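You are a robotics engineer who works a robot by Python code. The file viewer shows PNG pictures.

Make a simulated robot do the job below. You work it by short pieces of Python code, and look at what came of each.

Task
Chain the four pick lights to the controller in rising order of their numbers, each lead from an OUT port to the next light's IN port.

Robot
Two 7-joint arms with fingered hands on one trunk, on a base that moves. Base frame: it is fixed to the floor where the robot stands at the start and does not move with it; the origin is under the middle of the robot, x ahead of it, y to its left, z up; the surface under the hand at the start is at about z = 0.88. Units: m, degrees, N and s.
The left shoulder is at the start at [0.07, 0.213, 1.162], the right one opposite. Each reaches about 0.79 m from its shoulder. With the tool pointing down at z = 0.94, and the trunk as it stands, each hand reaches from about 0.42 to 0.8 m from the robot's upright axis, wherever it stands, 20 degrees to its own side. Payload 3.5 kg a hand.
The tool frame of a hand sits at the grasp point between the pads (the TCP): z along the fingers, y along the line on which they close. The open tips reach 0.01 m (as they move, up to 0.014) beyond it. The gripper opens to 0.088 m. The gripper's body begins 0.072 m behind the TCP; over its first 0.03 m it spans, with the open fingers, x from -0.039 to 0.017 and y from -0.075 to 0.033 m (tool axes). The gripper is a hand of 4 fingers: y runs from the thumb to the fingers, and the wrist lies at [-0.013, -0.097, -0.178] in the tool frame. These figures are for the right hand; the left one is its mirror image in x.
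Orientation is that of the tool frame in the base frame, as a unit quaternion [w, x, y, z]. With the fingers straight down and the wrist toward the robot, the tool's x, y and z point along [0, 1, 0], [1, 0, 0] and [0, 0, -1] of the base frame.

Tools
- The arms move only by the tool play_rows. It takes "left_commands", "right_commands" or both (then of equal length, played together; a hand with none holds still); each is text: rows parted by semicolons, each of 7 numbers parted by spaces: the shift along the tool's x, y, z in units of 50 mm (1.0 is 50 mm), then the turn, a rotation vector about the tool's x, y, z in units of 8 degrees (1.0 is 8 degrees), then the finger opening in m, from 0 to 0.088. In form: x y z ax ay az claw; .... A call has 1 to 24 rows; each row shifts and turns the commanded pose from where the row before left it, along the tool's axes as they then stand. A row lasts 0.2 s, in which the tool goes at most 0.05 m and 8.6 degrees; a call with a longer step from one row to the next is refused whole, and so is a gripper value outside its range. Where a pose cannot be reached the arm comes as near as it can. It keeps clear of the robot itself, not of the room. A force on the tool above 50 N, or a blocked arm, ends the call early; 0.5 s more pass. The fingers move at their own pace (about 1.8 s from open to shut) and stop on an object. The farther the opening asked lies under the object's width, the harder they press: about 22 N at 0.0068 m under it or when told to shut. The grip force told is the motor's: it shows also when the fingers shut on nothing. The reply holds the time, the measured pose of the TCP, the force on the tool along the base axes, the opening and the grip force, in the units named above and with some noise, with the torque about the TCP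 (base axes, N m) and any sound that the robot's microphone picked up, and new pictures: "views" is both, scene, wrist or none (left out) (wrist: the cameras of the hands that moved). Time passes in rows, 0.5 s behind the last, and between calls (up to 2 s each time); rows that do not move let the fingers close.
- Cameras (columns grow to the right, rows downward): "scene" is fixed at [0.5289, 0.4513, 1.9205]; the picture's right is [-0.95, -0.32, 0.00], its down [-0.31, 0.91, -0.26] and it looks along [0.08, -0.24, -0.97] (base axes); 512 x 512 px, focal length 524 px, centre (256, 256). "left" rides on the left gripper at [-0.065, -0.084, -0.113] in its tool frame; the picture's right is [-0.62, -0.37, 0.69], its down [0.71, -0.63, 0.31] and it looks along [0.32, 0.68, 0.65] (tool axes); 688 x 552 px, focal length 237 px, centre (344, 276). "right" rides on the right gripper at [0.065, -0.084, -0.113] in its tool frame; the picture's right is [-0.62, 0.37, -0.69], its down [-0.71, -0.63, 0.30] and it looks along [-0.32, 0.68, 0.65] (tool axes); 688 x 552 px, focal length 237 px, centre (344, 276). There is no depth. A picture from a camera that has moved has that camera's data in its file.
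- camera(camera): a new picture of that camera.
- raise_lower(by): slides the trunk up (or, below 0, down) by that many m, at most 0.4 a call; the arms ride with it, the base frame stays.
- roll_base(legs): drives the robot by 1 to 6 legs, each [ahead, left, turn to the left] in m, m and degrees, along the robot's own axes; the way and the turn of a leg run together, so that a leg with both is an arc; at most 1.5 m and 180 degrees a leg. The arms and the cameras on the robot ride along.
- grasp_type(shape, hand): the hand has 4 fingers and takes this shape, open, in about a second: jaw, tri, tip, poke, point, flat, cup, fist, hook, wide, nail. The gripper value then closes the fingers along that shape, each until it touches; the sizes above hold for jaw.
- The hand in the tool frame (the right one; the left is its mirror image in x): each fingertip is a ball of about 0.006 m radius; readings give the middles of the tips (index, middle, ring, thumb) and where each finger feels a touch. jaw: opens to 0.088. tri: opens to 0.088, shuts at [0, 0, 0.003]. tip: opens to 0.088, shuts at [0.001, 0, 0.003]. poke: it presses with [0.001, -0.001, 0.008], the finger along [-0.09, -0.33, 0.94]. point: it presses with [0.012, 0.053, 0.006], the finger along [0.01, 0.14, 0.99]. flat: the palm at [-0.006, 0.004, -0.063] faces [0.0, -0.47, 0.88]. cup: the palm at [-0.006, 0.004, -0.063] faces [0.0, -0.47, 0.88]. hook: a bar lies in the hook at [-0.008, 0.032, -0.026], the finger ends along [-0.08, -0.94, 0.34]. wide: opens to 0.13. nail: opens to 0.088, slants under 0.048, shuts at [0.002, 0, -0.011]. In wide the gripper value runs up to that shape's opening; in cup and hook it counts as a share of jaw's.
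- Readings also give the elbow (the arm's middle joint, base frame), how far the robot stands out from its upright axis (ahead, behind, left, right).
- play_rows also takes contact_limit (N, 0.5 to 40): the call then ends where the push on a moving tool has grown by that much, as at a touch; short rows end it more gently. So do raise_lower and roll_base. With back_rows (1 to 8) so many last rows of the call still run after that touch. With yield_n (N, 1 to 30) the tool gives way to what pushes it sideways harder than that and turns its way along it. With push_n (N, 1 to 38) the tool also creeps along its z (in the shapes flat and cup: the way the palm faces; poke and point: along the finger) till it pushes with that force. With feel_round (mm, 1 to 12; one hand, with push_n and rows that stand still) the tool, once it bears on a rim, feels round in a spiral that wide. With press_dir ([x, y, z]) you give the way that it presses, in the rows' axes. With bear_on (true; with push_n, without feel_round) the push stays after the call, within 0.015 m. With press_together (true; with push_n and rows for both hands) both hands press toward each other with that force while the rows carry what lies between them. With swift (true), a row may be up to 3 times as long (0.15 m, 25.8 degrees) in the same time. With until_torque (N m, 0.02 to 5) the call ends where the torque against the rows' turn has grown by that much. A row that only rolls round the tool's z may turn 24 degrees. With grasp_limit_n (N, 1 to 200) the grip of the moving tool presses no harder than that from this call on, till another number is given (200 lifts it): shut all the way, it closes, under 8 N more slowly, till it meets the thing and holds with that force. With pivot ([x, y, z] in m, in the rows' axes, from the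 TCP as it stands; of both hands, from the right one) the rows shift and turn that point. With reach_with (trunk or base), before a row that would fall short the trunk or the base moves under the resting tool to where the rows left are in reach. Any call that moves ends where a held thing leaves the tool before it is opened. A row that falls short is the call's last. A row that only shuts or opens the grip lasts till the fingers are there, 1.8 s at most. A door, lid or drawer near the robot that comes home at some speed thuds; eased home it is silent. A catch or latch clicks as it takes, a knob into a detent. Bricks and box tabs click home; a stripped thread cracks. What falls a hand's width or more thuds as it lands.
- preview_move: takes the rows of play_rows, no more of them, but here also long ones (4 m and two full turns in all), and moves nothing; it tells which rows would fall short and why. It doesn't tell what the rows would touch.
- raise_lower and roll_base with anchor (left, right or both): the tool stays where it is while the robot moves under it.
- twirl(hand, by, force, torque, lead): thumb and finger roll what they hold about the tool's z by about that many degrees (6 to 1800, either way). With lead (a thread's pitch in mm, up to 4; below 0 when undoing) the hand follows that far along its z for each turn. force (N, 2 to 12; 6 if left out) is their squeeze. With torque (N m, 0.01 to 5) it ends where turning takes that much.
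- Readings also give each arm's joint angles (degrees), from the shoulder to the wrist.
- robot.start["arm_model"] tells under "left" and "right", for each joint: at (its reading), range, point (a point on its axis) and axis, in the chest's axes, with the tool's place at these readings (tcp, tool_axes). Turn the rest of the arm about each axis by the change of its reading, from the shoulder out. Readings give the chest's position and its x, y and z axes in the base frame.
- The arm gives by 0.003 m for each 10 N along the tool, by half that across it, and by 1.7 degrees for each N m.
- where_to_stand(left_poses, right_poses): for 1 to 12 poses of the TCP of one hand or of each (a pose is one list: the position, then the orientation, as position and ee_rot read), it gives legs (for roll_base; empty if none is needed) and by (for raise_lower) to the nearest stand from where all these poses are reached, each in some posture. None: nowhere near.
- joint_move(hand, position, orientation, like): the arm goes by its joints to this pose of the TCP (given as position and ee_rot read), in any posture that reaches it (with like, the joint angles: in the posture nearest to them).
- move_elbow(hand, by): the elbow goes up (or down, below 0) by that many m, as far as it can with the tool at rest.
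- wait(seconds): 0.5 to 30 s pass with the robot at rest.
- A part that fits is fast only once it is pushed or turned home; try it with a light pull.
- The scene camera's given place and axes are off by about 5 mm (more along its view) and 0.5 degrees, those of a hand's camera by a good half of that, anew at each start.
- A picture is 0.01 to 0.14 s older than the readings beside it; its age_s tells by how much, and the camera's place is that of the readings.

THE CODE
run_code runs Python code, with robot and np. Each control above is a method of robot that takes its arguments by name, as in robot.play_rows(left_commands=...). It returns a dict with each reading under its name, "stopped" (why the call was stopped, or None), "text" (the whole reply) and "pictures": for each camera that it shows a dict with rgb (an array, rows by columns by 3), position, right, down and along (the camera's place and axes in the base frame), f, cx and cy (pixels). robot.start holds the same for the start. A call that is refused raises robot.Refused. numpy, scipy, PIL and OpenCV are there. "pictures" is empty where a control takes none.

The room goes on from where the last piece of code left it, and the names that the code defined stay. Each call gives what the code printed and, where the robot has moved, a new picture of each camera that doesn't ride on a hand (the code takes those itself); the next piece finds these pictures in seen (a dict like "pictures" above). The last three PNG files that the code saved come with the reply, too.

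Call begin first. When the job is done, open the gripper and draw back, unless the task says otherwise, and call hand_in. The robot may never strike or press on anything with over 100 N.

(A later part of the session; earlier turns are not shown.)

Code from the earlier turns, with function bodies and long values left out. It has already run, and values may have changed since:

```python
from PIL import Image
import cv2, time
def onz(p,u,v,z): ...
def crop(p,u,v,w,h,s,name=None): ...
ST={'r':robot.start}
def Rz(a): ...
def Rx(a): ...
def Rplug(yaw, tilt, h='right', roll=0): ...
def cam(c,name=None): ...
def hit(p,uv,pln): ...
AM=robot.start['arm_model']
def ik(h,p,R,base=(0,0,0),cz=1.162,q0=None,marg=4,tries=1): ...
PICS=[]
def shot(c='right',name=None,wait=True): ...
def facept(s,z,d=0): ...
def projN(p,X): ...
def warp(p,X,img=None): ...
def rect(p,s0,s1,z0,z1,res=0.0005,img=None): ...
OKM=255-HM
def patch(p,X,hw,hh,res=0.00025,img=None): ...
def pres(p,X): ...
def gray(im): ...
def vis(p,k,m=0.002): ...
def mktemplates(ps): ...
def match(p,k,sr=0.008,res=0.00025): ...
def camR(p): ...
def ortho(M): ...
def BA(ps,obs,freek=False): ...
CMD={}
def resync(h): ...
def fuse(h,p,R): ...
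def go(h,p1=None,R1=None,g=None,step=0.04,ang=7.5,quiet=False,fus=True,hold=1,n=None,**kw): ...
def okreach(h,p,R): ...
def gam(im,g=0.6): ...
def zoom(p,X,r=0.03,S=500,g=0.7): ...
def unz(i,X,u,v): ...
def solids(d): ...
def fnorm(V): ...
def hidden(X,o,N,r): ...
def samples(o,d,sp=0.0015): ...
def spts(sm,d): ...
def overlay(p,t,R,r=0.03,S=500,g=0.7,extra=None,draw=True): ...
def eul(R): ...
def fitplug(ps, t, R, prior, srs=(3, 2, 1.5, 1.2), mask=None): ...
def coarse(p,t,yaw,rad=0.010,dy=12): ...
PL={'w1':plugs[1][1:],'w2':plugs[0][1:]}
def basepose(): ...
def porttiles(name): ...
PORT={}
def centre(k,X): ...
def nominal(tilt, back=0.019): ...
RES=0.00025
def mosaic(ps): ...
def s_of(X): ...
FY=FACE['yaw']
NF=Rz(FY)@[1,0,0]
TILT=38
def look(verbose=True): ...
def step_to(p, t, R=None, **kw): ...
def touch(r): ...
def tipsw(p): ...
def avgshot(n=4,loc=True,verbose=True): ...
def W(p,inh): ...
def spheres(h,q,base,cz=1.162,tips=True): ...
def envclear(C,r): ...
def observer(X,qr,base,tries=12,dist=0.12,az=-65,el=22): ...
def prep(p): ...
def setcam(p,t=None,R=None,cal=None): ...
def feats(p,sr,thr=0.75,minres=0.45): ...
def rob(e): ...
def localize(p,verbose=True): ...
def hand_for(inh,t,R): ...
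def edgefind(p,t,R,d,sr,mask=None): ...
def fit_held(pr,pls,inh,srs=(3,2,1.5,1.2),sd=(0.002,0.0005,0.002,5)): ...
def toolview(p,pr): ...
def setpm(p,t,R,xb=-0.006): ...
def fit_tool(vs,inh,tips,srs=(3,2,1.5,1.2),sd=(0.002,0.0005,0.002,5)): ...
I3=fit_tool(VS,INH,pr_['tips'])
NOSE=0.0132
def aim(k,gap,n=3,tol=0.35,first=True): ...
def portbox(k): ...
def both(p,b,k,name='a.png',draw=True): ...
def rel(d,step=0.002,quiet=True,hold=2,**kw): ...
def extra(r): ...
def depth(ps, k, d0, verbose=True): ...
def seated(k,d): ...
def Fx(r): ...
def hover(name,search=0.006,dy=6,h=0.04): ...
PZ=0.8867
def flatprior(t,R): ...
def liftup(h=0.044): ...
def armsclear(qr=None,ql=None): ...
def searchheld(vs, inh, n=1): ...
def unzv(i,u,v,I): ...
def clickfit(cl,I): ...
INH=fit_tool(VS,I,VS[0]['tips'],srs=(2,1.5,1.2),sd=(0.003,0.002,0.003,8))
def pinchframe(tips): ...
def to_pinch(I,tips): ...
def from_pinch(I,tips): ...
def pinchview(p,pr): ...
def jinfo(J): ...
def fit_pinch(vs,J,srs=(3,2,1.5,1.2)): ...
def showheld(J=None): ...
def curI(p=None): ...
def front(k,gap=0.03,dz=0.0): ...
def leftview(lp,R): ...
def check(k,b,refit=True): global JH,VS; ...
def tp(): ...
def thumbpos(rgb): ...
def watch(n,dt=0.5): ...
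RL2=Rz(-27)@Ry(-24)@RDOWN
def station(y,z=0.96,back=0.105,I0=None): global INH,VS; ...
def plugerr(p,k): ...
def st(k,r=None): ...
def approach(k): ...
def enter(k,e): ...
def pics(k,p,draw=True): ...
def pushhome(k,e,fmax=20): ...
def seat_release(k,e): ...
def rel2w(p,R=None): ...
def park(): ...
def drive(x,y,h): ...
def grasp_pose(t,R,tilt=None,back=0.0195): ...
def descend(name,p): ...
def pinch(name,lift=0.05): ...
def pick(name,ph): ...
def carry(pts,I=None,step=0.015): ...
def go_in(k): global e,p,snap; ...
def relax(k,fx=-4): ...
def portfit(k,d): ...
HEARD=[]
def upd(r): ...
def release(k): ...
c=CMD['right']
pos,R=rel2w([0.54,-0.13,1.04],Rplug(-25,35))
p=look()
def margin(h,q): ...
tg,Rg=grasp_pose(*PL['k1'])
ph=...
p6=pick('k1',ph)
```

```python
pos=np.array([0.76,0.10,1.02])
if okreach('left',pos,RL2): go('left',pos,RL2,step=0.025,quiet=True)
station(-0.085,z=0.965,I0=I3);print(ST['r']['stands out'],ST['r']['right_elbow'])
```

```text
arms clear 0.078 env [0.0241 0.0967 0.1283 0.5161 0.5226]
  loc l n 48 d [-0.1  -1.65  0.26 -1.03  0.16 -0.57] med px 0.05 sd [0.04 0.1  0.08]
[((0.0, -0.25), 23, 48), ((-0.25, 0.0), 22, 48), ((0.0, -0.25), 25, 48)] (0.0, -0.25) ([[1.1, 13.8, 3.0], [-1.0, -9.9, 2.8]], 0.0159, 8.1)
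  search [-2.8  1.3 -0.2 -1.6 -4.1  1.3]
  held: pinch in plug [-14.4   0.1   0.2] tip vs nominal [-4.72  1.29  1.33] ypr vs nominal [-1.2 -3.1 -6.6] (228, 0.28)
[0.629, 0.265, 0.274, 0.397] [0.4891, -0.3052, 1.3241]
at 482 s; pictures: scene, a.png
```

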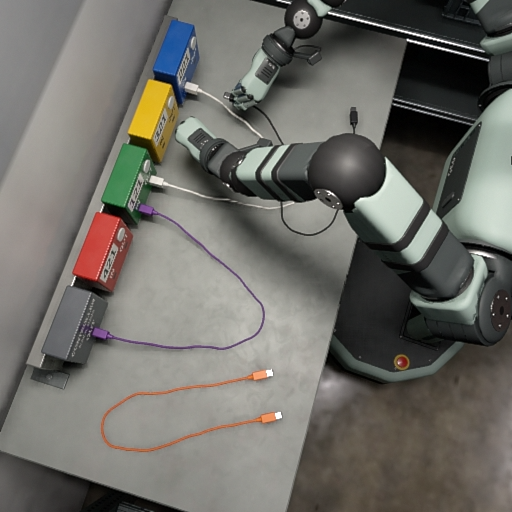

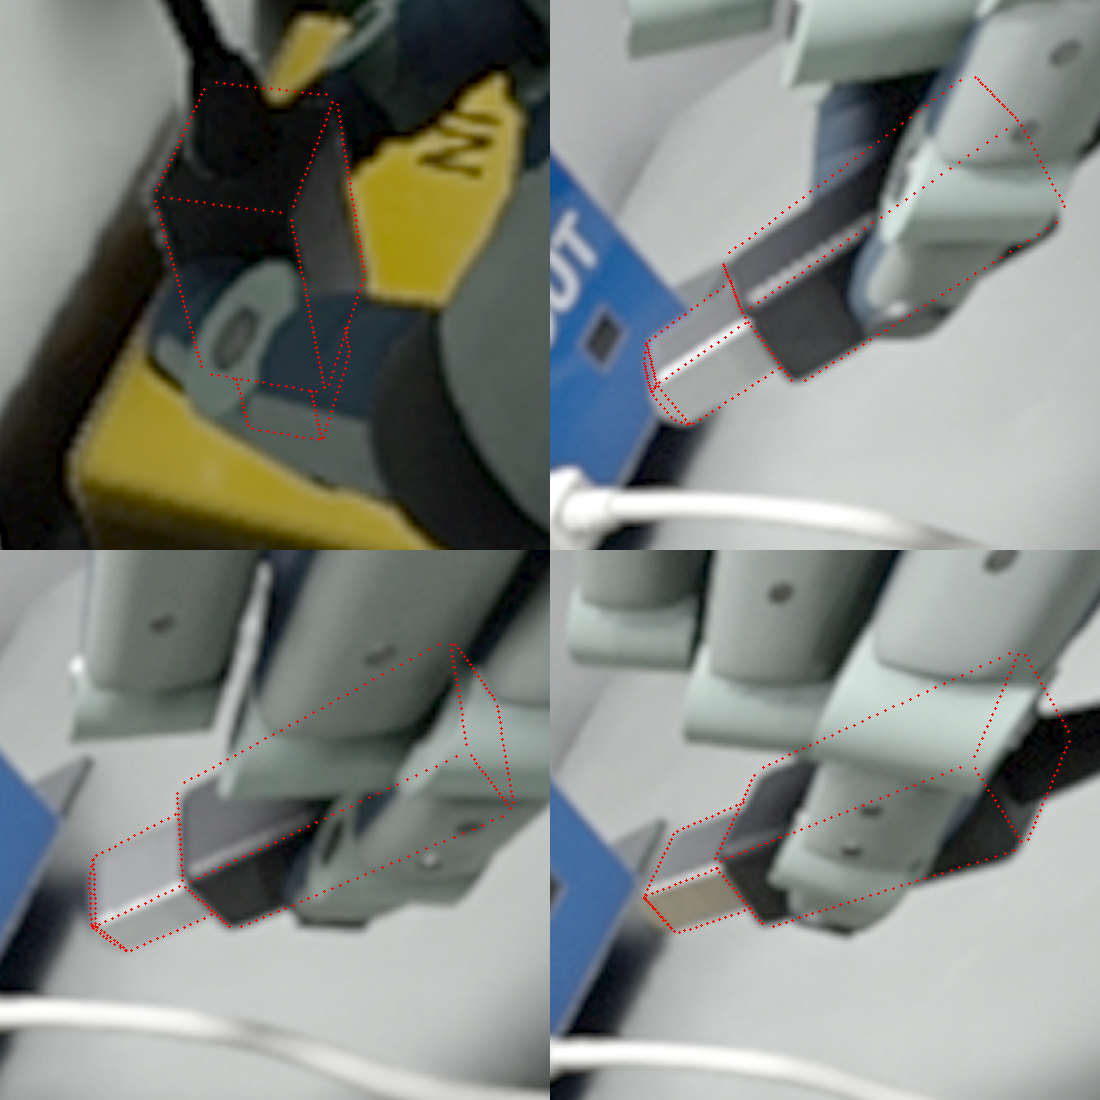

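```python
k='221O';refs=[]
for gap,dz in ((0.045,0.012),(0.028,0),(0.010,0)):
    th,Rh=hand_for(INH,PORT[k]-NF*(NOSE+gap)+[0,0,dz],Rz(FY))
    if not okreach('right',th,Rh): break
    go('right',th,Rh,step=0.01,ang=4,hold=2,quiet=True,**({'contact_limit':4} if gap<0.02 else {}));p=avgshot(2);print(*plugerr(p,k),thumbpos(p['rgb']));refs.append(p)
print(ST['r']['stands out'])
Image.fromarray(np.hstack([gam(q['rgb'][100:,150:550],0.6) for q in refs])).save('a.png')
Image.fromarray(np.vstack([gam(rect(q,-0.23,0.12,0.89,1.02,0.0003),0.6) for q in refs])).save('b.png')
```

```text
loc: too few 0
[-45.09  -1.63  11.07] [-0.1 -0.  -0.3] (-0.75, -0.75)
  loc: too few 0
[-27.76   1.47   0.8 ] [-0.1 -0.  -0.3] (-0.75, -0.75)
  loc: too few 0
[-10.6    1.16   1.42] [-0.1 -0.1 -0.2] (0.5, 0.25)
[0.657, 0.265, 0.274, 0.417]
at 488 s; pictures: scene, a.png, b.png
```

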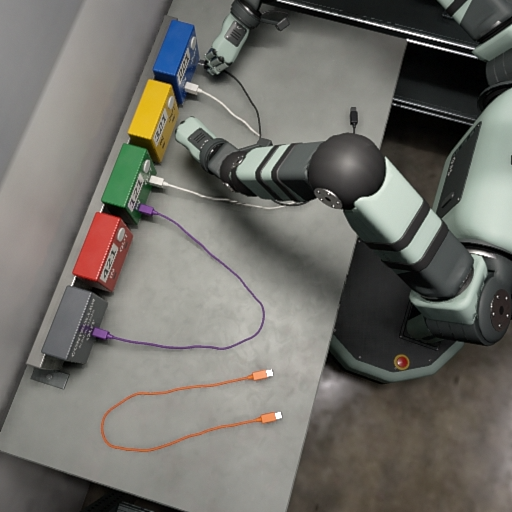

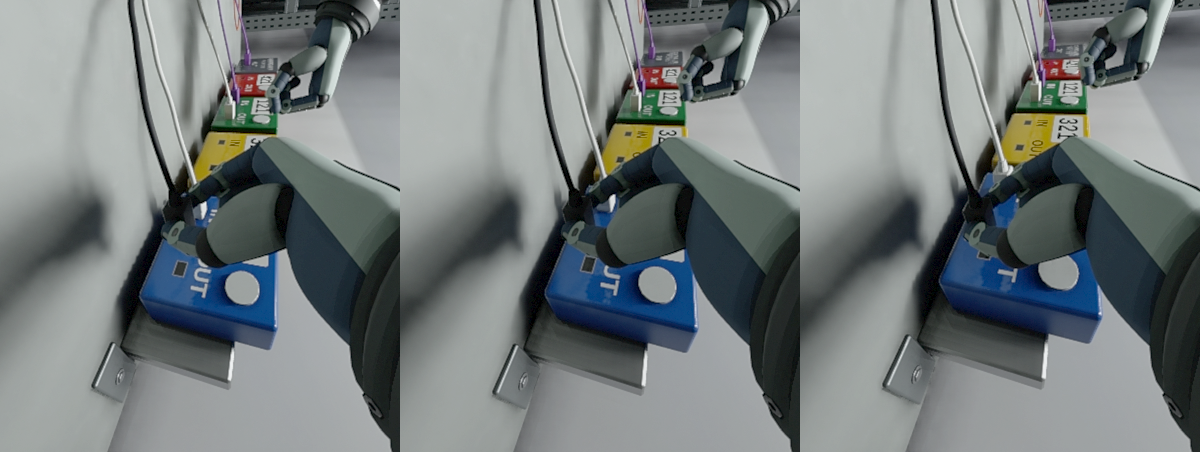

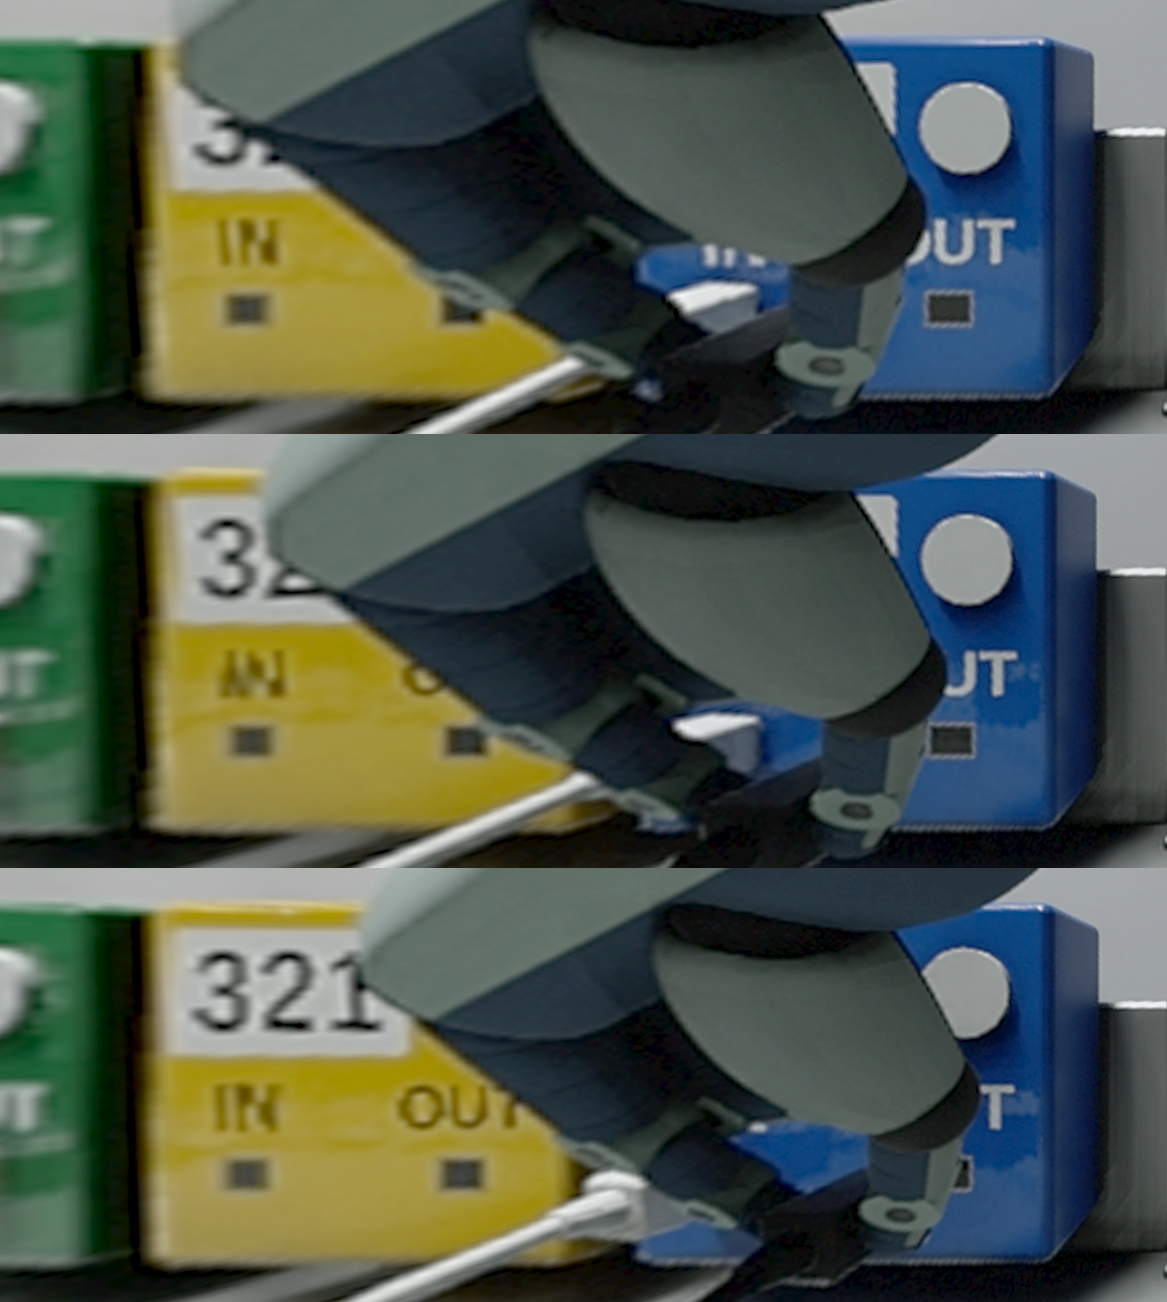

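```python
TIGHT=np.zeros((552,688),np.uint8)
cv2.fillPoly(TIGHT,[np.array([(310,320),(312,296),(335,288),(372,260),(415,237),(430,237),(480,258),(570,300),(688,280),(688,552),(537,552),(500,470),(500,445),(470,412),(446,378),(436,351),(400,358),(376,366),(361,368),(350,362),(335,357),(318,346),(310,336)])],255)
TIGHT=255-cv2.dilate(TIGHT,np.ones((3,3),np.uint8));TIGHT[:2]=0;TIGHT[-2:]=0;TIGHT[:,:2]=0;TIGHT[:,-2:]=0
XF=[]
def mtch(p,X,tm,sr,thr=0.7):
    hw=(tm.shape[0]-1)//2
    if (X-p['position'])@p['along']<0.02 or patch(p,X,hw*RES,hw*RES,0.0005,p.get('ok',OKM))[0].min()<200: return None
    im,e=patch(p,X,(hw+sr)*RES,(hw+sr)*RES);c=cv2.matchTemplate(gray(im),tm,cv2.TM_CCOEFF_NORMED);j,i=np.unravel_index(c.argmax(),c.shape)
    if c.max()<thr or i in(0,c.shape[1]-1) or j in (0,c.shape[0]-1): return None
    di=0.5*(c[j,i-1]-c[j,i+1])/(c[j,i-1]-2*c[j,i]+c[j,i+1]);dj=0.5*(c[j-1,i]-c[j+1,i])/(c[j-1,i]-2*c[j,i]+c[j+1,i])
    return projN(p,X+(i+di-sr)*RES*e+np.array([0,0,-(j+dj-sr)*RES]))
_feats=feats
def feats(p,sr,thr=0.75,minres=0.45):
    X,UV=_feats(p,sr,thr,p.get('minres',minres));X=list(X);UV=list(UV)
    if p['hand']=='right' and p.get('xf'):
        for Xf,tm in XF:
            m=mtch(p,Xf,tm,sr)
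            if m is not None: X.append(Xf);UV.append(m)
    return np.array(X),np.array(UV)
Xp=PORT['221O'];XF=[(Xp,gray(patch(PICS[8],Xp,0.008,0.008)[0]))]
for q in refs[:2]:
    q['ok']=TIGHT;q['minres']=0.2;q['xf']=True;localize(q);print(*plugerr(q,k))
s0=s_of(Xp);q=refs[1]
lc=(s0-0.0057,0.9817)
cand=[facept(s0-0.0145,0.9545),facept(s0-0.0125,0.9425),facept(s0-0.030,1.007),facept(s0-0.030,0.903)]+[facept(lc[0]+0.0125*np.cos(a_),lc[1]+0.0125*np.sin(a_),-0.0016) for a_ in np.radians([120,150,180,210,240])]
im=gam(rect(q,-0.23,-0.1,0.89,1.02,0.0002),0.6).copy()
for X in cand:
    hw=0.006
    if patch(q,X,hw,hw,0.0005,TIGHT)[0].min()>200:
        XF.append((X,gray(patch(q,X,hw,hw)[0])));u,v=int((-0.1-s_of(X))/0.0002),int((1.02-X[2])/0.0002);cv2.rectangle(im,(u-30,v-30),(u+30,v+30),(255,0,0))
Image.fromarray(im).save('a.png')
for q in refs:
    q['ok']=TIGHT;q['minres']=0.2;q['xf']=True;localize(q);print(*plugerr(q,k))
USEXF=True
def look(verbose=True):
    p=shot()
    if USEXF: p['ok']=TIGHT;p['minres']=0.2;p['xf']=True
    return localize(p,verbose)
watch(5,0.7)
```

```text
loc r n 12 d [ 0.89  0.3   0.37  0.09 -0.01 -1.1 ] med px 0.07 sd [0.38 0.18 0.16]
[-44.18  -1.4   11.44] [-0.2 -0.  -0.2]
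  loc r n 14 d [ 0.3   0.59 -0.08  0.48  0.29 -0.58] med px 0.06 sd [0.36 0.19 0.14]
[-27.43   2.03   0.72] [-0.2 -0.  -0.3]
  loc r n 21 d [ 0.99  0.36  0.35 -0.02 -0.24 -0.92] med px 0.05 sd [0.25 0.1  0.11]
[-44.08  -1.34  11.43] [-0.2 -0.  -0.3]
  loc r n 23 d [ 0.3   0.6  -0.08  0.47  0.27 -0.59] med px 0.03 sd [0.2  0.09 0.08]
[-27.43   2.04   0.72] [-0.2 -0.  -0.3]
  loc r n 21 d [ 0.69  0.1  -0.33 -0.5   0.08 -1.45] med px 0.07 sd [0.21 0.11 0.08]
[-9.9   1.18  1.09] [-0.2 -0.  -0.3]
[(0.5, 0.25), (-0.5, -0.25), (-0.5, -0.25), (-0.5, -0.5), (-0.5, -0.25)] ([[0.9, 13.8, 2.5], [0.8, -10.5, 2.0]], 0.0159, 7.8)
at 491 s; pictures: scene, a.png
```

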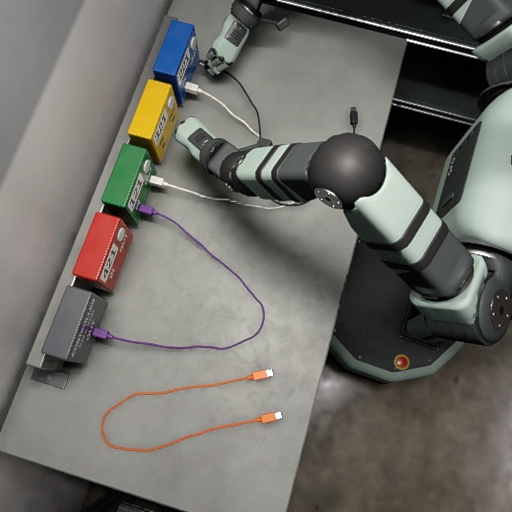

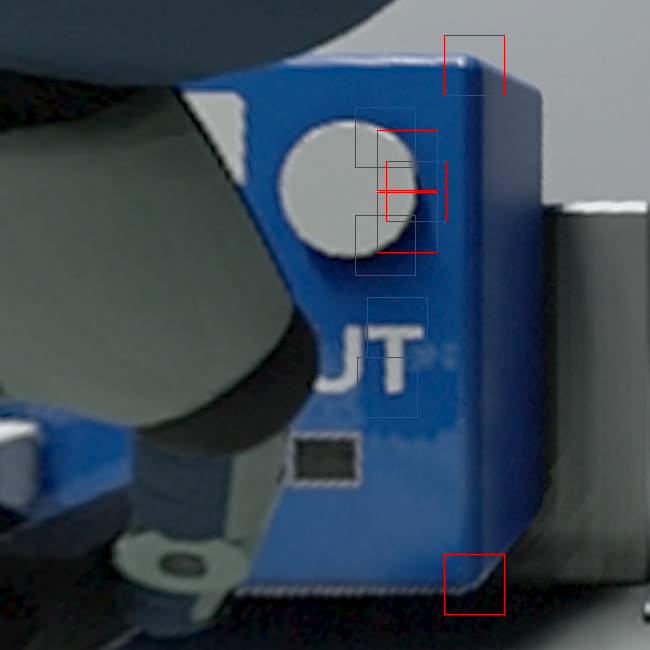

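```python
go('right',g=0.0,fus=False,hold=2,grasp_limit_n=6.5,quiet=True);watch(5,0.7)
def approach2(k):
    p,e=st(k)
    r=rel([-4-e[0],-0.6*e[1],-0.6*e[2]],step=0.001,contact_limit=4);p,e=st(k)
    for i in range(4):
        if max(abs(e[1:]))<0.55: break
        r=rel([min(0.6,-1.5-e[0]),-0.5*e[1],-0.5*e[2]],step=0.001);p,e=st(k)
    return p,e
p,e=approach2(k);b=localize(shot('left'),False);both(p,b,k,'b.png')
if max(abs(e[1:]))<0.8:
    p,e=enter(k,e);pics(k,p,False)
```

```text
[(-0.25, 0.25), (-0.25, 0.25), (-0.25, 0.25), (-0.25, 0.25), (-0.25, 0.25)] ([[0.9, 13.8, 2.5], [0.4, -10.2, 2.3]], 0.0152, 6.2)
  tip [-10.16   0.89   1.03] [-0.2 -0.1 -0.3] n 21 F [-0.2  0.7 -0.9] thumb (-0.25, 0.25) gf 6.2 []
  tip [-2.89 -0.2   1.05] [-0.2 -0.1 -0.3] n 25 F [-0.7  0.5  0.3] thumb (-1.5, -0.75) gf 6.3 []
  tip [-2.85 -0.32 -0.25] [-0.2 -0.1 -0.3] n 25 F [0.3 0.2 0.3] thumb (-1.0, -0.25) gf 6.9 []
  tip [ 2.04  0.62 -0.46] [-0.2 -0.  -0.2] n 23 F [-0.8 -0.4  0.2] thumb (-0.5, 0.0) gf 6.2 []
at 500 s; pictures: scene, b.png, a.png
```

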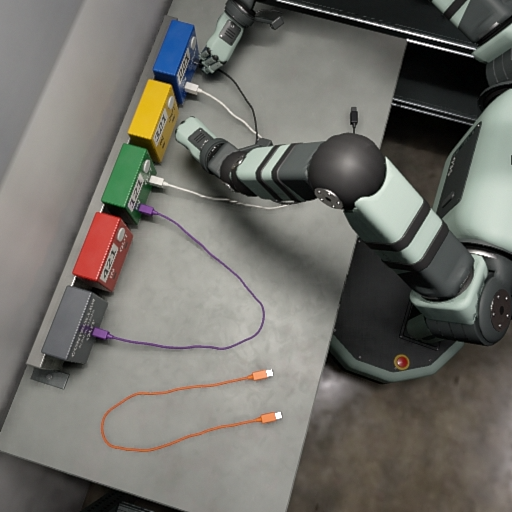

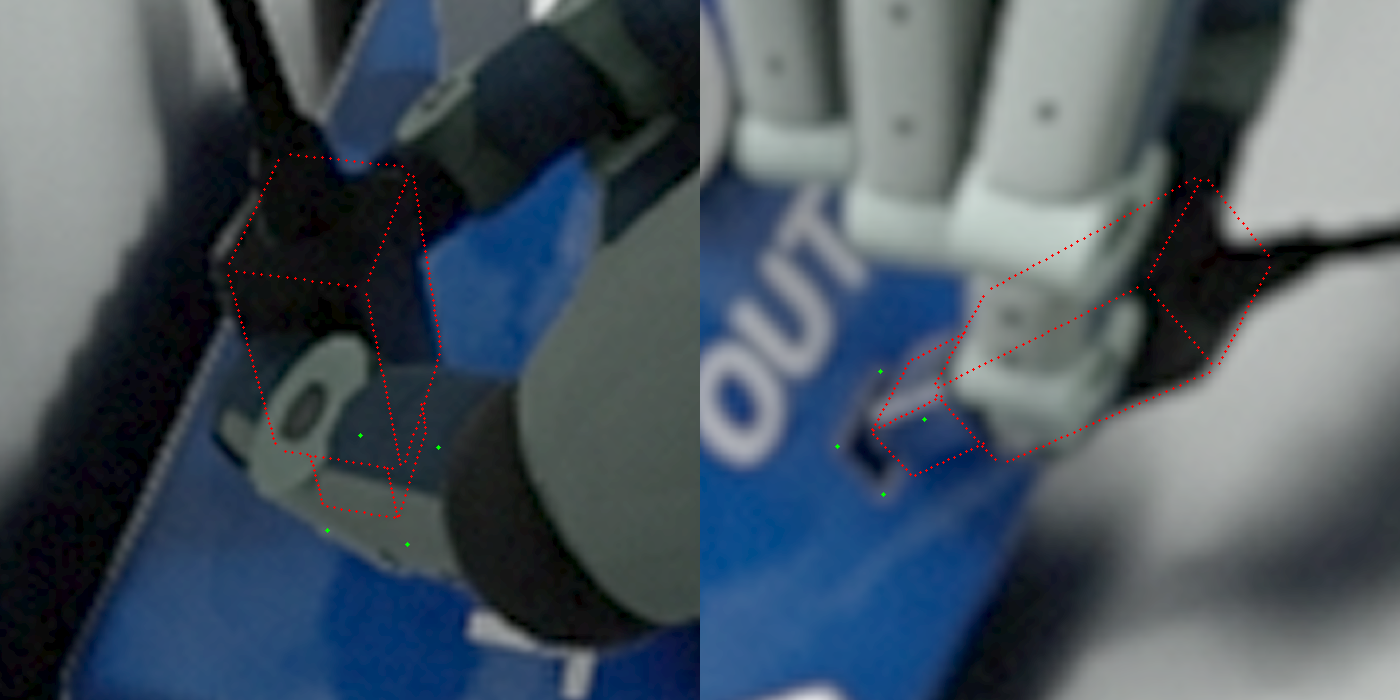

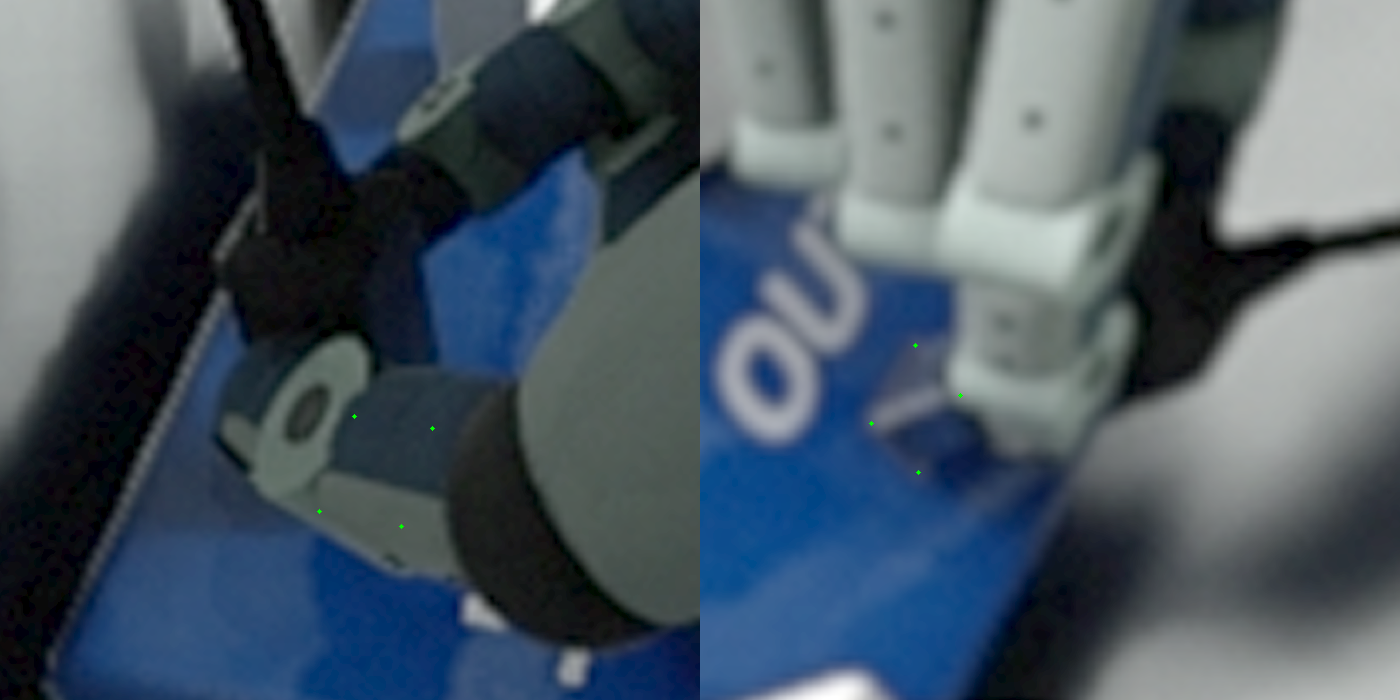

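```python
r=rel([3,-0.5*e[1],-0.4*e[2]],step=0.001,contact_limit=4);p,e=st(k,r)
r=go('right',g=0.0,fus=False,hold=2,grasp_limit_n=200,quiet=True)
for i in range(6):
    r=rel([3.5,-0.7*e[1]-0.5,-0.5*e[2]],step=0.001,contact_limit=10,hold=1);p,e=st(k,r)
    if e[0]>9.5 or -Fx(r)>19: break
relax(k,-1.5);p,e=st(k)
pics(k,p,False)
```

```text
RESYNC stopped in row 6 (right hand): the force on the tool changed by as much as was asked; the commanded pose now lies on the row's line, as far along as the tool got
r t=501.9 p [ 0.8558 -0.168   0.9307] F [-3.1, -0.3, -0.4] T [0.0, 0.03, 0.0] gap 0.0146 gf 6.4 STOP: stopped in row 6 (right hand): the force on the tool changed by as much as was asked; the commanded pose now lies on the row's line, as far along as the tool got
   err mm [0.1 0.6 0.8] deg 0.3 J [108.9, 27.5, 17.7, 65.9, -32.8, -29.2, -107.3] cz 1.1657
  tip [3.22 0.45 0.01] [-0.2 -0.  -0.2] n 26 F [-3.1 -0.2 -0.4] thumb (-1.0, -0.5) gf 6.4 []
  tip [ 4.94  0.22 -0.28] [-0.1  0.1 -0.3] n 25 F [-7.   1.2  0.3] thumb (1.0, -3.75) gf 22.4 []
  tip [ 7.85 -0.14 -0.5 ] [ 0.1  0.1 -0.3] n 24 F [-8.2  1.7  0.1] thumb (1.25, -3.75) gf 21.6 []
  tip [ 9.89 -0.13 -0.05] [ 0.1  0.3 -0.2] n 24 F [-11.3   1.2   0.3] thumb (1.5, -3.75) gf 22.5 []
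   F [-11.1   0.9  -0.1] T [-0.04, 0.0, 0.1]
   F [-4.9  1.3  0.4] T [0.02, 0.01, 0.01]
   F [-3.8 -0.2 -0.6] T [0.0, 0.03, 0.01]
   F [-2.1 -0.4  0.3] T [0.01, 0.02, -0.01]
  tip [ 8.49 -0.36 -0.13] [-0.2 -0.  -0.2] n 26 F [-2.1 -0.4  0.3] thumb (2.25, -2.0) gf 22.4 []
at 511 s; pictures: scene, a.png
```

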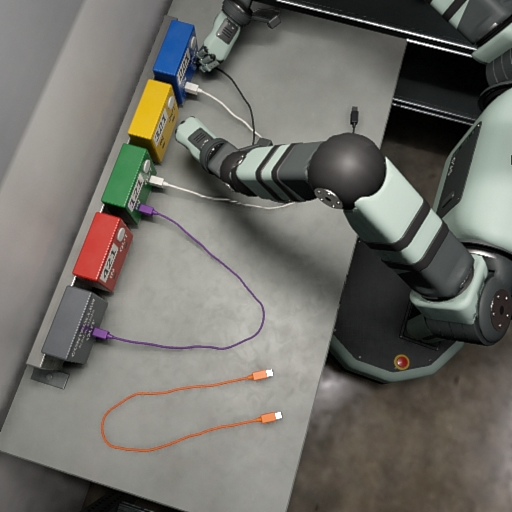

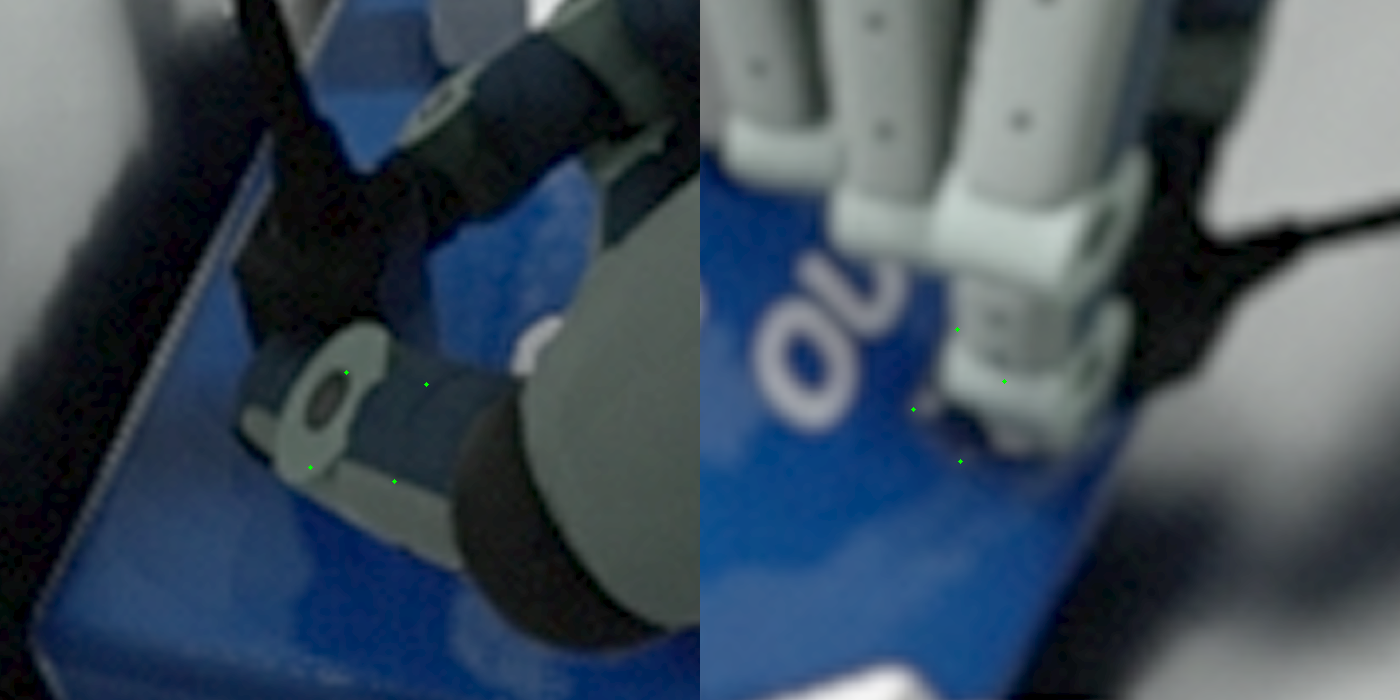

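```python
def regrip(k,d):
    global INH
    go('right',g=0.027,fus=False,hold=2,quiet=True)
    p=look(False);tn_,Rn_=nominal(TILT,0.0195);INH=(tn_+[0,0,0.0],Rn_@Rx(-4))
    th,Rh=hand_for(INH,*seated(k,d))
    r=step_to(p,th,Rh,step=0.002,ang=2,quiet=True,contact_limit=4);p,e=st(k,r)
    if max(abs(e[1:]))>0.9: r=rel([0,-0.6*e[1],-0.6*e[2]],step=0.001);p,e=st(k,r)
    go('right',g=0.022,fus=False,hold=1,quiet=True);r=go('right',g=0.0,fus=False,hold=4,quiet=True,grasp_limit_n=200);print(tp());return st(k,r)
def push2(k,e,fmax=19,emax=17.5):
    n0=len(HEARD)
    for i in range(9):
        r=rel([4,-0.7*e[1]-0.5,-0.5*e[2]],step=0.001,contact_limit=10,hold=2);p,e=st(k,r)
        if len(HEARD)>n0 or -Fx(r)>fmax or e[0]>emax: break
    return p,e,any('snap' in h[1] for h in HEARD[n0:])
def finish(k,e):
    if -Fx(ST['r'])<16:
        r=rel([3,-0.5*e[1]-0.3,-0.5*e[2]],step=0.001,contact_limit=8,hold=2);p,e=st(k,r)
    for i in range(8):
        F=Rz(FY).T@ST['r']['right_ft_force']
        if F[0]>-3.5: break
        r=rel([max(-4,F[0]*0.35),np.clip(F[1]*0.25-0.04*F[0],-1.2,1.2),np.clip(F[2]*0.2,-.8,.8)],step=0.0015,hold=3)
    st(k);release(k)
p,e=regrip(k,8.5)
if ST['r']['right_grasp_force']>15:
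    p,e,snap=push2(k,e);print('snap',snap)
    if snap: finish(k,e)
    else: pics(k,p,False)
```

```text
tip [ 8.6   0.32 -0.54] [0.3 0.1 0. ] n 27 F [ 1.3 -0.1  0. ] thumb (-6.25, 13.75) gf 0.1 []
([[0.9, 10.4, 3.2], [0.2, -11.8, 1.6]], 0.0083, 21.8)
  tip [ 8.72  0.3  -0.89] [ 0.2 -0.   0.1] n 27 F [1.9 0.2 0.5] thumb (0.25, -0.25) gf 21.8 []
  tip [ 9.57  0.27 -0.4 ] [0.4 0.4 0.1] n 26 F [-3.8  1.2 -0.4] thumb (-0.25, -0.75) gf 22.1 []
  RESYNC None
  tip [10.46  0.62 -0.69] [0.5 0.4 0.1] n 29 F [-9.3  0.3  0.3] thumb (-1.0, -1.75) gf 22.5 []
   >> heard: snap 522.2
  tip [14.22  0.38 -0.4 ] [0.7 0.5 0.2] n 26 F [-9.   2.3 -0.4] thumb (-0.75, -2.0) gf 22.0 ['heard: snap']
snap True
  tip [15.61  0.32 -0.28] [0.7 0.5 0.2] n 26 F [-12.    0.7  -0.3] thumb (-0.75, -1.75) gf 21.9 []
  tip [13.68  0.07  0.01] [0.3 0.4 0.1] n 28 F [-3.4  1.3 -2.6] thumb (0.0, -0.75) gf 21.9 []
seated: front rel face [ 1.33  0.23 -0.36] [ 0.3  0.8 -1.4] (181, 0.21)
at 531 s; pictures: scene, a.png
```

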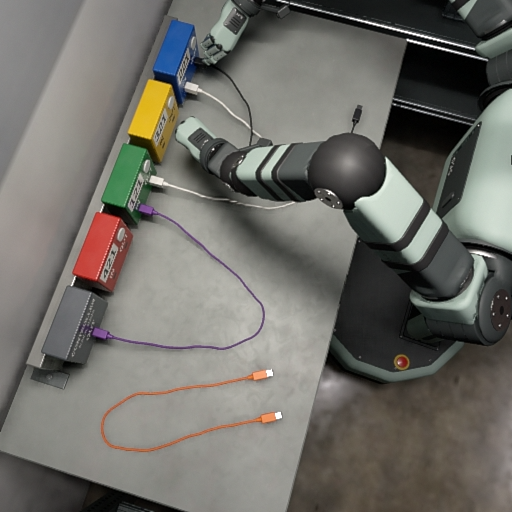

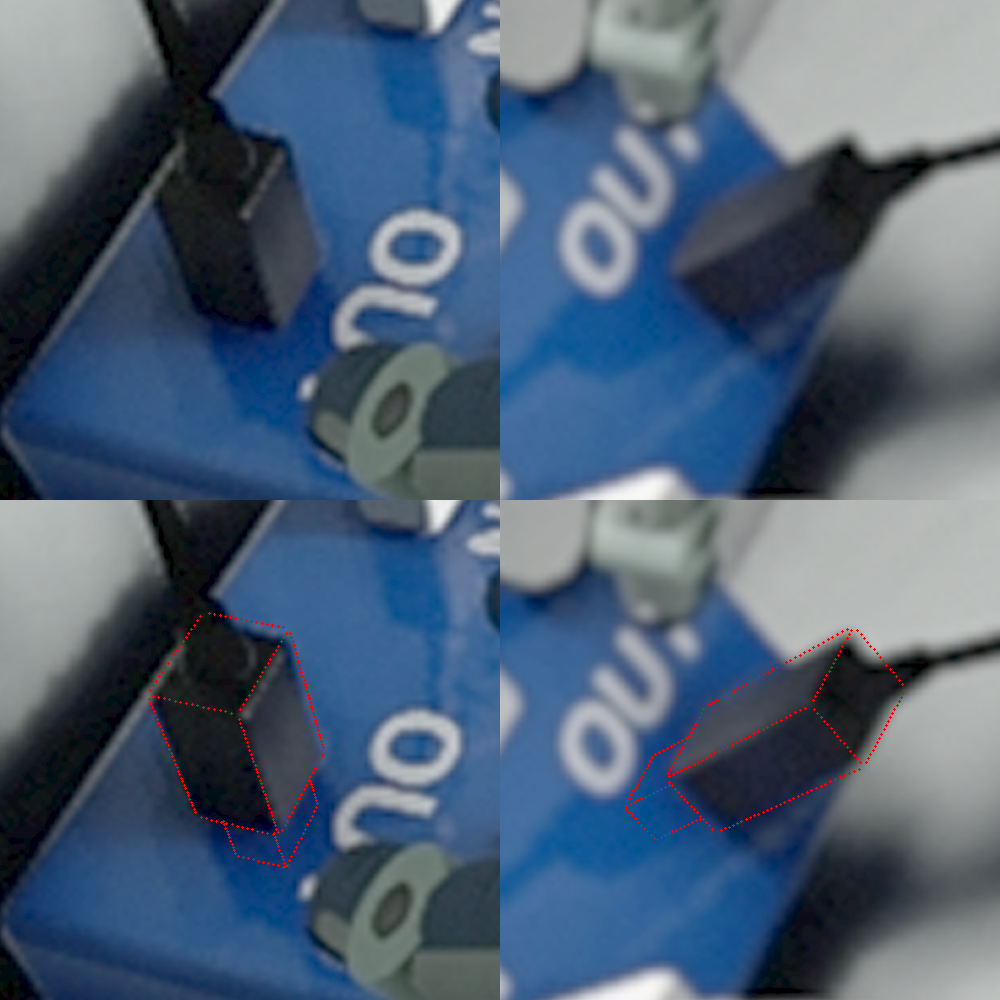

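```python
USEXF=False
park()
c=CMD['right'];go('right',c[0]+[-0.04,0.01,0.05],quiet=True,step=0.02)
pos,R=rel2w([0.52,-0.16,1.04],Rplug(-35,35))
if okreach('right',pos,R): go('right',pos,R,quiet=True)
sc=cam('scene');crop(sc,320,80,80,80,10,'a.png')
```

```text
RESYNC None
at 541 s; pictures: scene, a.png
```

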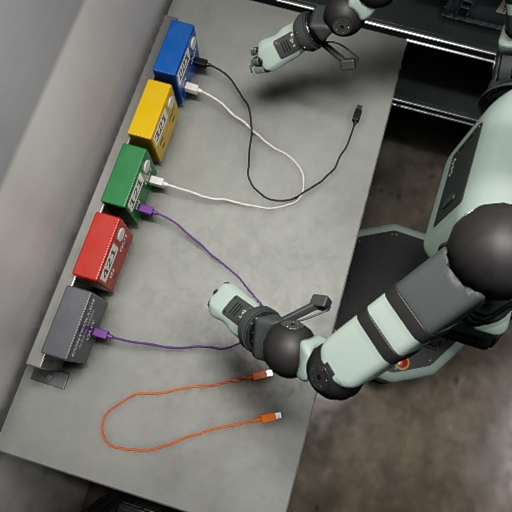

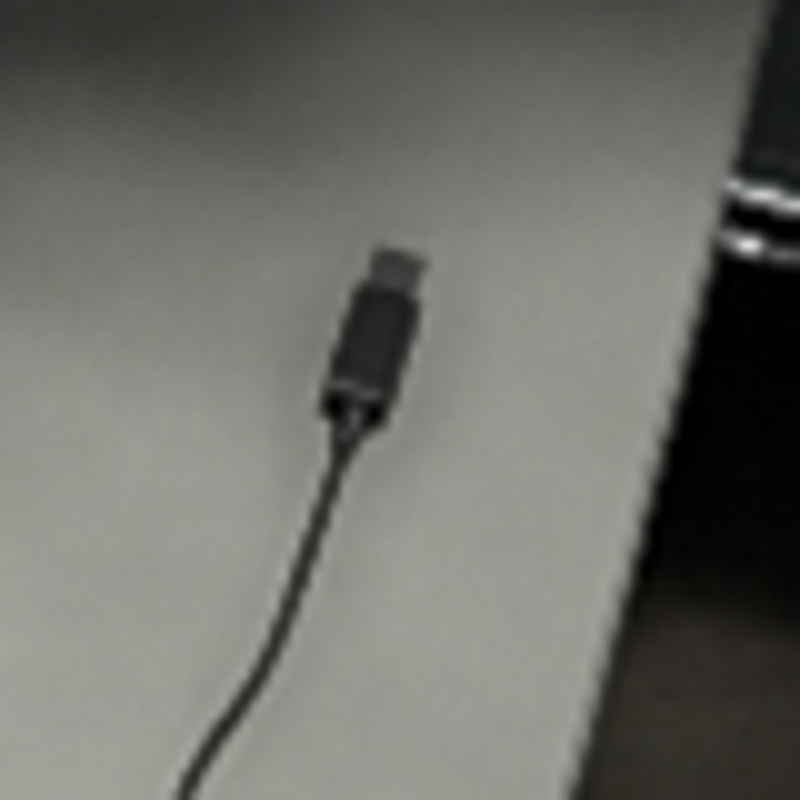

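```python
A=onz(sc,320+39.1,80+28.8,0.893);B=onz(sc,320+35.8,80+39.0,0.893);print(A,B,np.degrees(np.arctan2(*(A-B)[[1,0]])))
off=np.array([-0.002,0.002,0])
PL['k2']=(np.r_[(A+off)[:2],PZ],Rz(np.degrees(np.arctan2(*(A-B)[[1,0]]))));print(PL['k2'][0])
for b in ((0.05,0.03,0),(0.02,0.06,0),(0.04,0.08,-10),(0.0,0.08,-10),(0.05,0.12,-20)):
    tg,Rg=grasp_pose(*PL['k2']);o=[ik('right',tg+[0,0,h],Rg,b) for h in (0,0.1)];print(b,o,[margin('right',x[1]) for x in o])
```

```text
[ 0.5126 -0.1988  0.893 ] [ 0.5126 -0.1724  0.893 ] -89.8198299799885
[ 0.5106 -0.1968  0.8867]
(0.05, 0.03, 0) [(np.float64(0.0), array([126., -19.,  22., 120.,  55.,  15.,  19.])), (np.float64(0.0), array([149., -19.,  23., 126.,  44.,   4.,  11.]))] [np.float64(4.0), np.float64(4.0)]
(0.02, 0.06, 0) [(np.float64(0.0), array([125., -16.,  15., 115.,  48.,  17.,  11.])), (np.float64(0.0), array([146., -15.,  16., 121.,  41.,   6.,   3.]))] [np.float64(7.0), np.float64(8.0)]
(0.04, 0.08, -10) [(np.float64(0.0), array([125., -19.,  21., 111.,  49.,  18.,   5.])), (np.float64(0.0), array([146., -18.,  22., 118.,  40.,   6.,  -1.]))] [np.float64(4.0), np.float64(5.0)]
(0.0, 0.08, -10) [(np.float64(0.0), array([122., -17.,  20., 101.,  47.,  14.,  -3.])), (np.float64(0.0), array([140., -16.,  22., 107.,  42.,   4.,  -8.]))] [np.float64(6.0), np.float64(7.0)]
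(0.05, 0.12, -20) [(np.float64(0.0), array([124., -19.,  25., 106.,  47.,  20.,  -6.])), (np.float64(0.0), array([144., -19.,  25., 112.,  38.,   8., -10.]))] [np.float64(4.0), np.float64(4.0)]
at 541 s; pictures: none, as the robot has not moved
```

```python
drive(0.025,0.08,0)
tg,Rg=grasp_pose(*PL['k2'])
if okreach('right',tg+[0,0,0.10],Rg):
    go('right',tg+[0,0,0.10],Rg,step=0.025,ang=6)
    ph=hover('k2',0.012,12)
```

```text
None [0.0272, 0.0742, -0.2] [0.546, 0.265, 0.427, 0.329] [0.2321, -0.1933, 1.4183] []
r t=547.5 p [ 0.5098 -0.1752  0.9895] F [0.4, 0.5, 0.5] T [0.0, 0.01, -0.06] gap 0.0344 gf 0.0  
   err mm [-1.1  0.3  0.6] deg 0.2 J [145.1, -10.1, 17.1, 123.9, 43.6, 10.1, 1.7] cz 1.166
    ["right joints allow a turn about the tool's z of: [10.0, -170.0]"]
  loc r n 29 d [-0.32  0.08 -0.04  0.42 -0.07  0.32] med px 0.06 sd [0.4  0.39 0.4 ]
[ 0.5098 -0.1933  0.8867] [-88.    0.1  -0.1] (87, 0.29) moved [-0.9  3.4 -0. ]
at 549 s; pictures: scene, a.png
```

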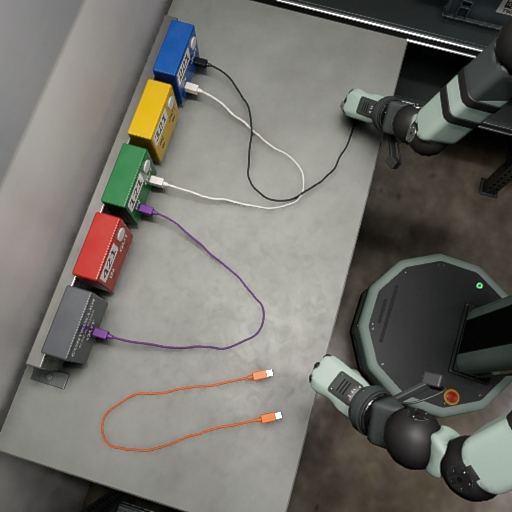

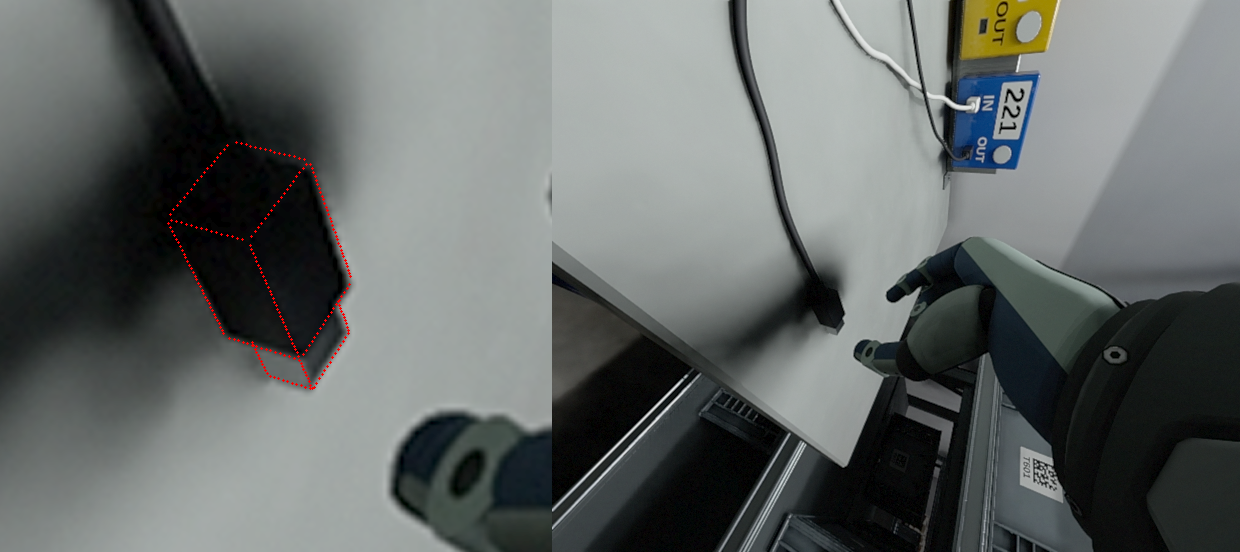

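```python
_gp=grasp_pose
def grasp_pose(t,R,tilt=None,back=None): return _gp(t,R,tilt,BACK if back is None else back)
BACK=0.021
p6=pick('k2',ph)
if p6 is not None:
    if carry([([0.53,-0.16,0.99],-70),([0.57,-0.03,1.03],-35),([0.585,0.07,1.03],0)]):
        sc=cam('scene','c.png')
```

```text
[ 0.5101 -0.1941  0.8866] [-86.7   0.3  -0.2] (162, 0.31) [ 0.8  1.9 16.7] n 31
[-0.4  1.1  4.2] 32
[-1.  -0.3  1.6] [[0.0026, 0.0253, 0.0103], None, None, None]
r t=556.3 p [ 0.5084 -0.1712  0.8883] F [-0.3, 0.1, 2.8] T [0.02, -0.03, -0.04] gap 0.012 gf 3.2  
   err mm [-1.   1.8 -1.9] deg 0.2 J [125.1, -12.0, 15.3, 119.4, 48.7, 24.1, 8.8] cz 1.1663
    ['right_touch: [[0.0023, 0.0089, 0.0061], -, -, [-0.0001, -0.0093, 0.0028]]', "right joints allow a turn about the tool's z of: [30.0, -170.0]"]
([[0.7, 10.6, 2.9], [0.5, -14.1, 2.9]], 0.012, 3.2)
BAD GRIP
at 556 s; pictures: scene, a.png
```

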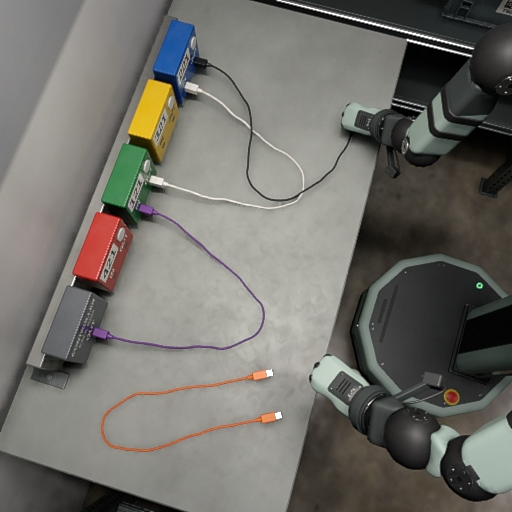

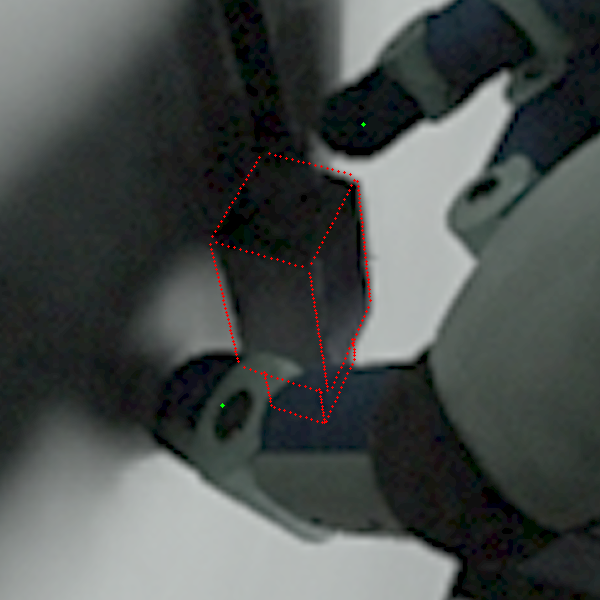

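```python
go('right',g=0.028,fus=False,hold=2,quiet=True)
c=CMD['right'];r=go('right',c[0]+[0,0,0.0013],c[1],fus=False,hold=2)
p=look(False);tg,Rg=grasp_pose(*PL['k2']);print(np.round((p['t']-tg)*1e3,1))
Image.fromarray(overlay(p,*PL['k2'],r=0.04,S=600,g=0.5,extra=tipsw(p))).save('a.png')
p6=pinch('k2')
```

```text
r t=559.2 p [ 0.5087 -0.1717  0.8886] F [0.3, 0.1, -0.4] T [0.02, -0.01, 0.02] gap 0.0279 gf 0.1  
   err mm [-0.7  1.3 -2.9] deg 0.2 J [125.2, -11.9, 15.2, 119.4, 48.5, 24.1, 8.6] cz 1.1663
    ["right joints allow a turn about the tool's z of: [30.0, -170.0]"]
[-0.5 -0.5  1.8]
r t=562.2 p [ 0.5088 -0.1717  0.8885] F [-0.5, 0.5, -0.4] T [-0.01, -0.01, 0.0] gap 0.013 gf 8.2  
   err mm [-0.6  1.3 -3. ] deg 0.2 J [125.2, -11.9, 15.2, 119.4, 48.5, 24.1, 8.6] cz 1.1663
    ['right_touch: [[0.0008, 0.0075, 0.0025], -, -, [-0.0002, -0.0086, 0.0024]]', "right joints allow a turn about the tool's z of: [30.0, -170.0]"]
([[1.0, 9.4, 2.8], [-0.1, -12.5, 2.1]], 0.013, 8.2)
r t=564.7 p [ 0.5084 -0.1728  0.9402] F [-0.1, -0.7, 0.3] T [-0.01, 0.01, -0.01] gap 0.0121 gf 7.9  
   err mm [-1.   0.2 -1.3] deg 0.2 J [135.3, -8.9, 17.8, 123.3, 47.4, 19.5, 3.7] cz 1.1657
    ['right_touch: [[0.0012, 0.007, 0.0035], -, -, [0.0004, -0.0093, 0.0015]]', "right joints allow a turn about the tool's z of: [20.0, -170.0]"]
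[(-1.5, 1.75), (-1.5, 1.75), (-1.5, 1.75), (-2.25, 0.75)] ([[1.6, 11.0, 2.7], [1.2, -13.5, 1.5]], 0.0131, 7.7)
at 568 s; pictures: scene, a.png, b.png
```

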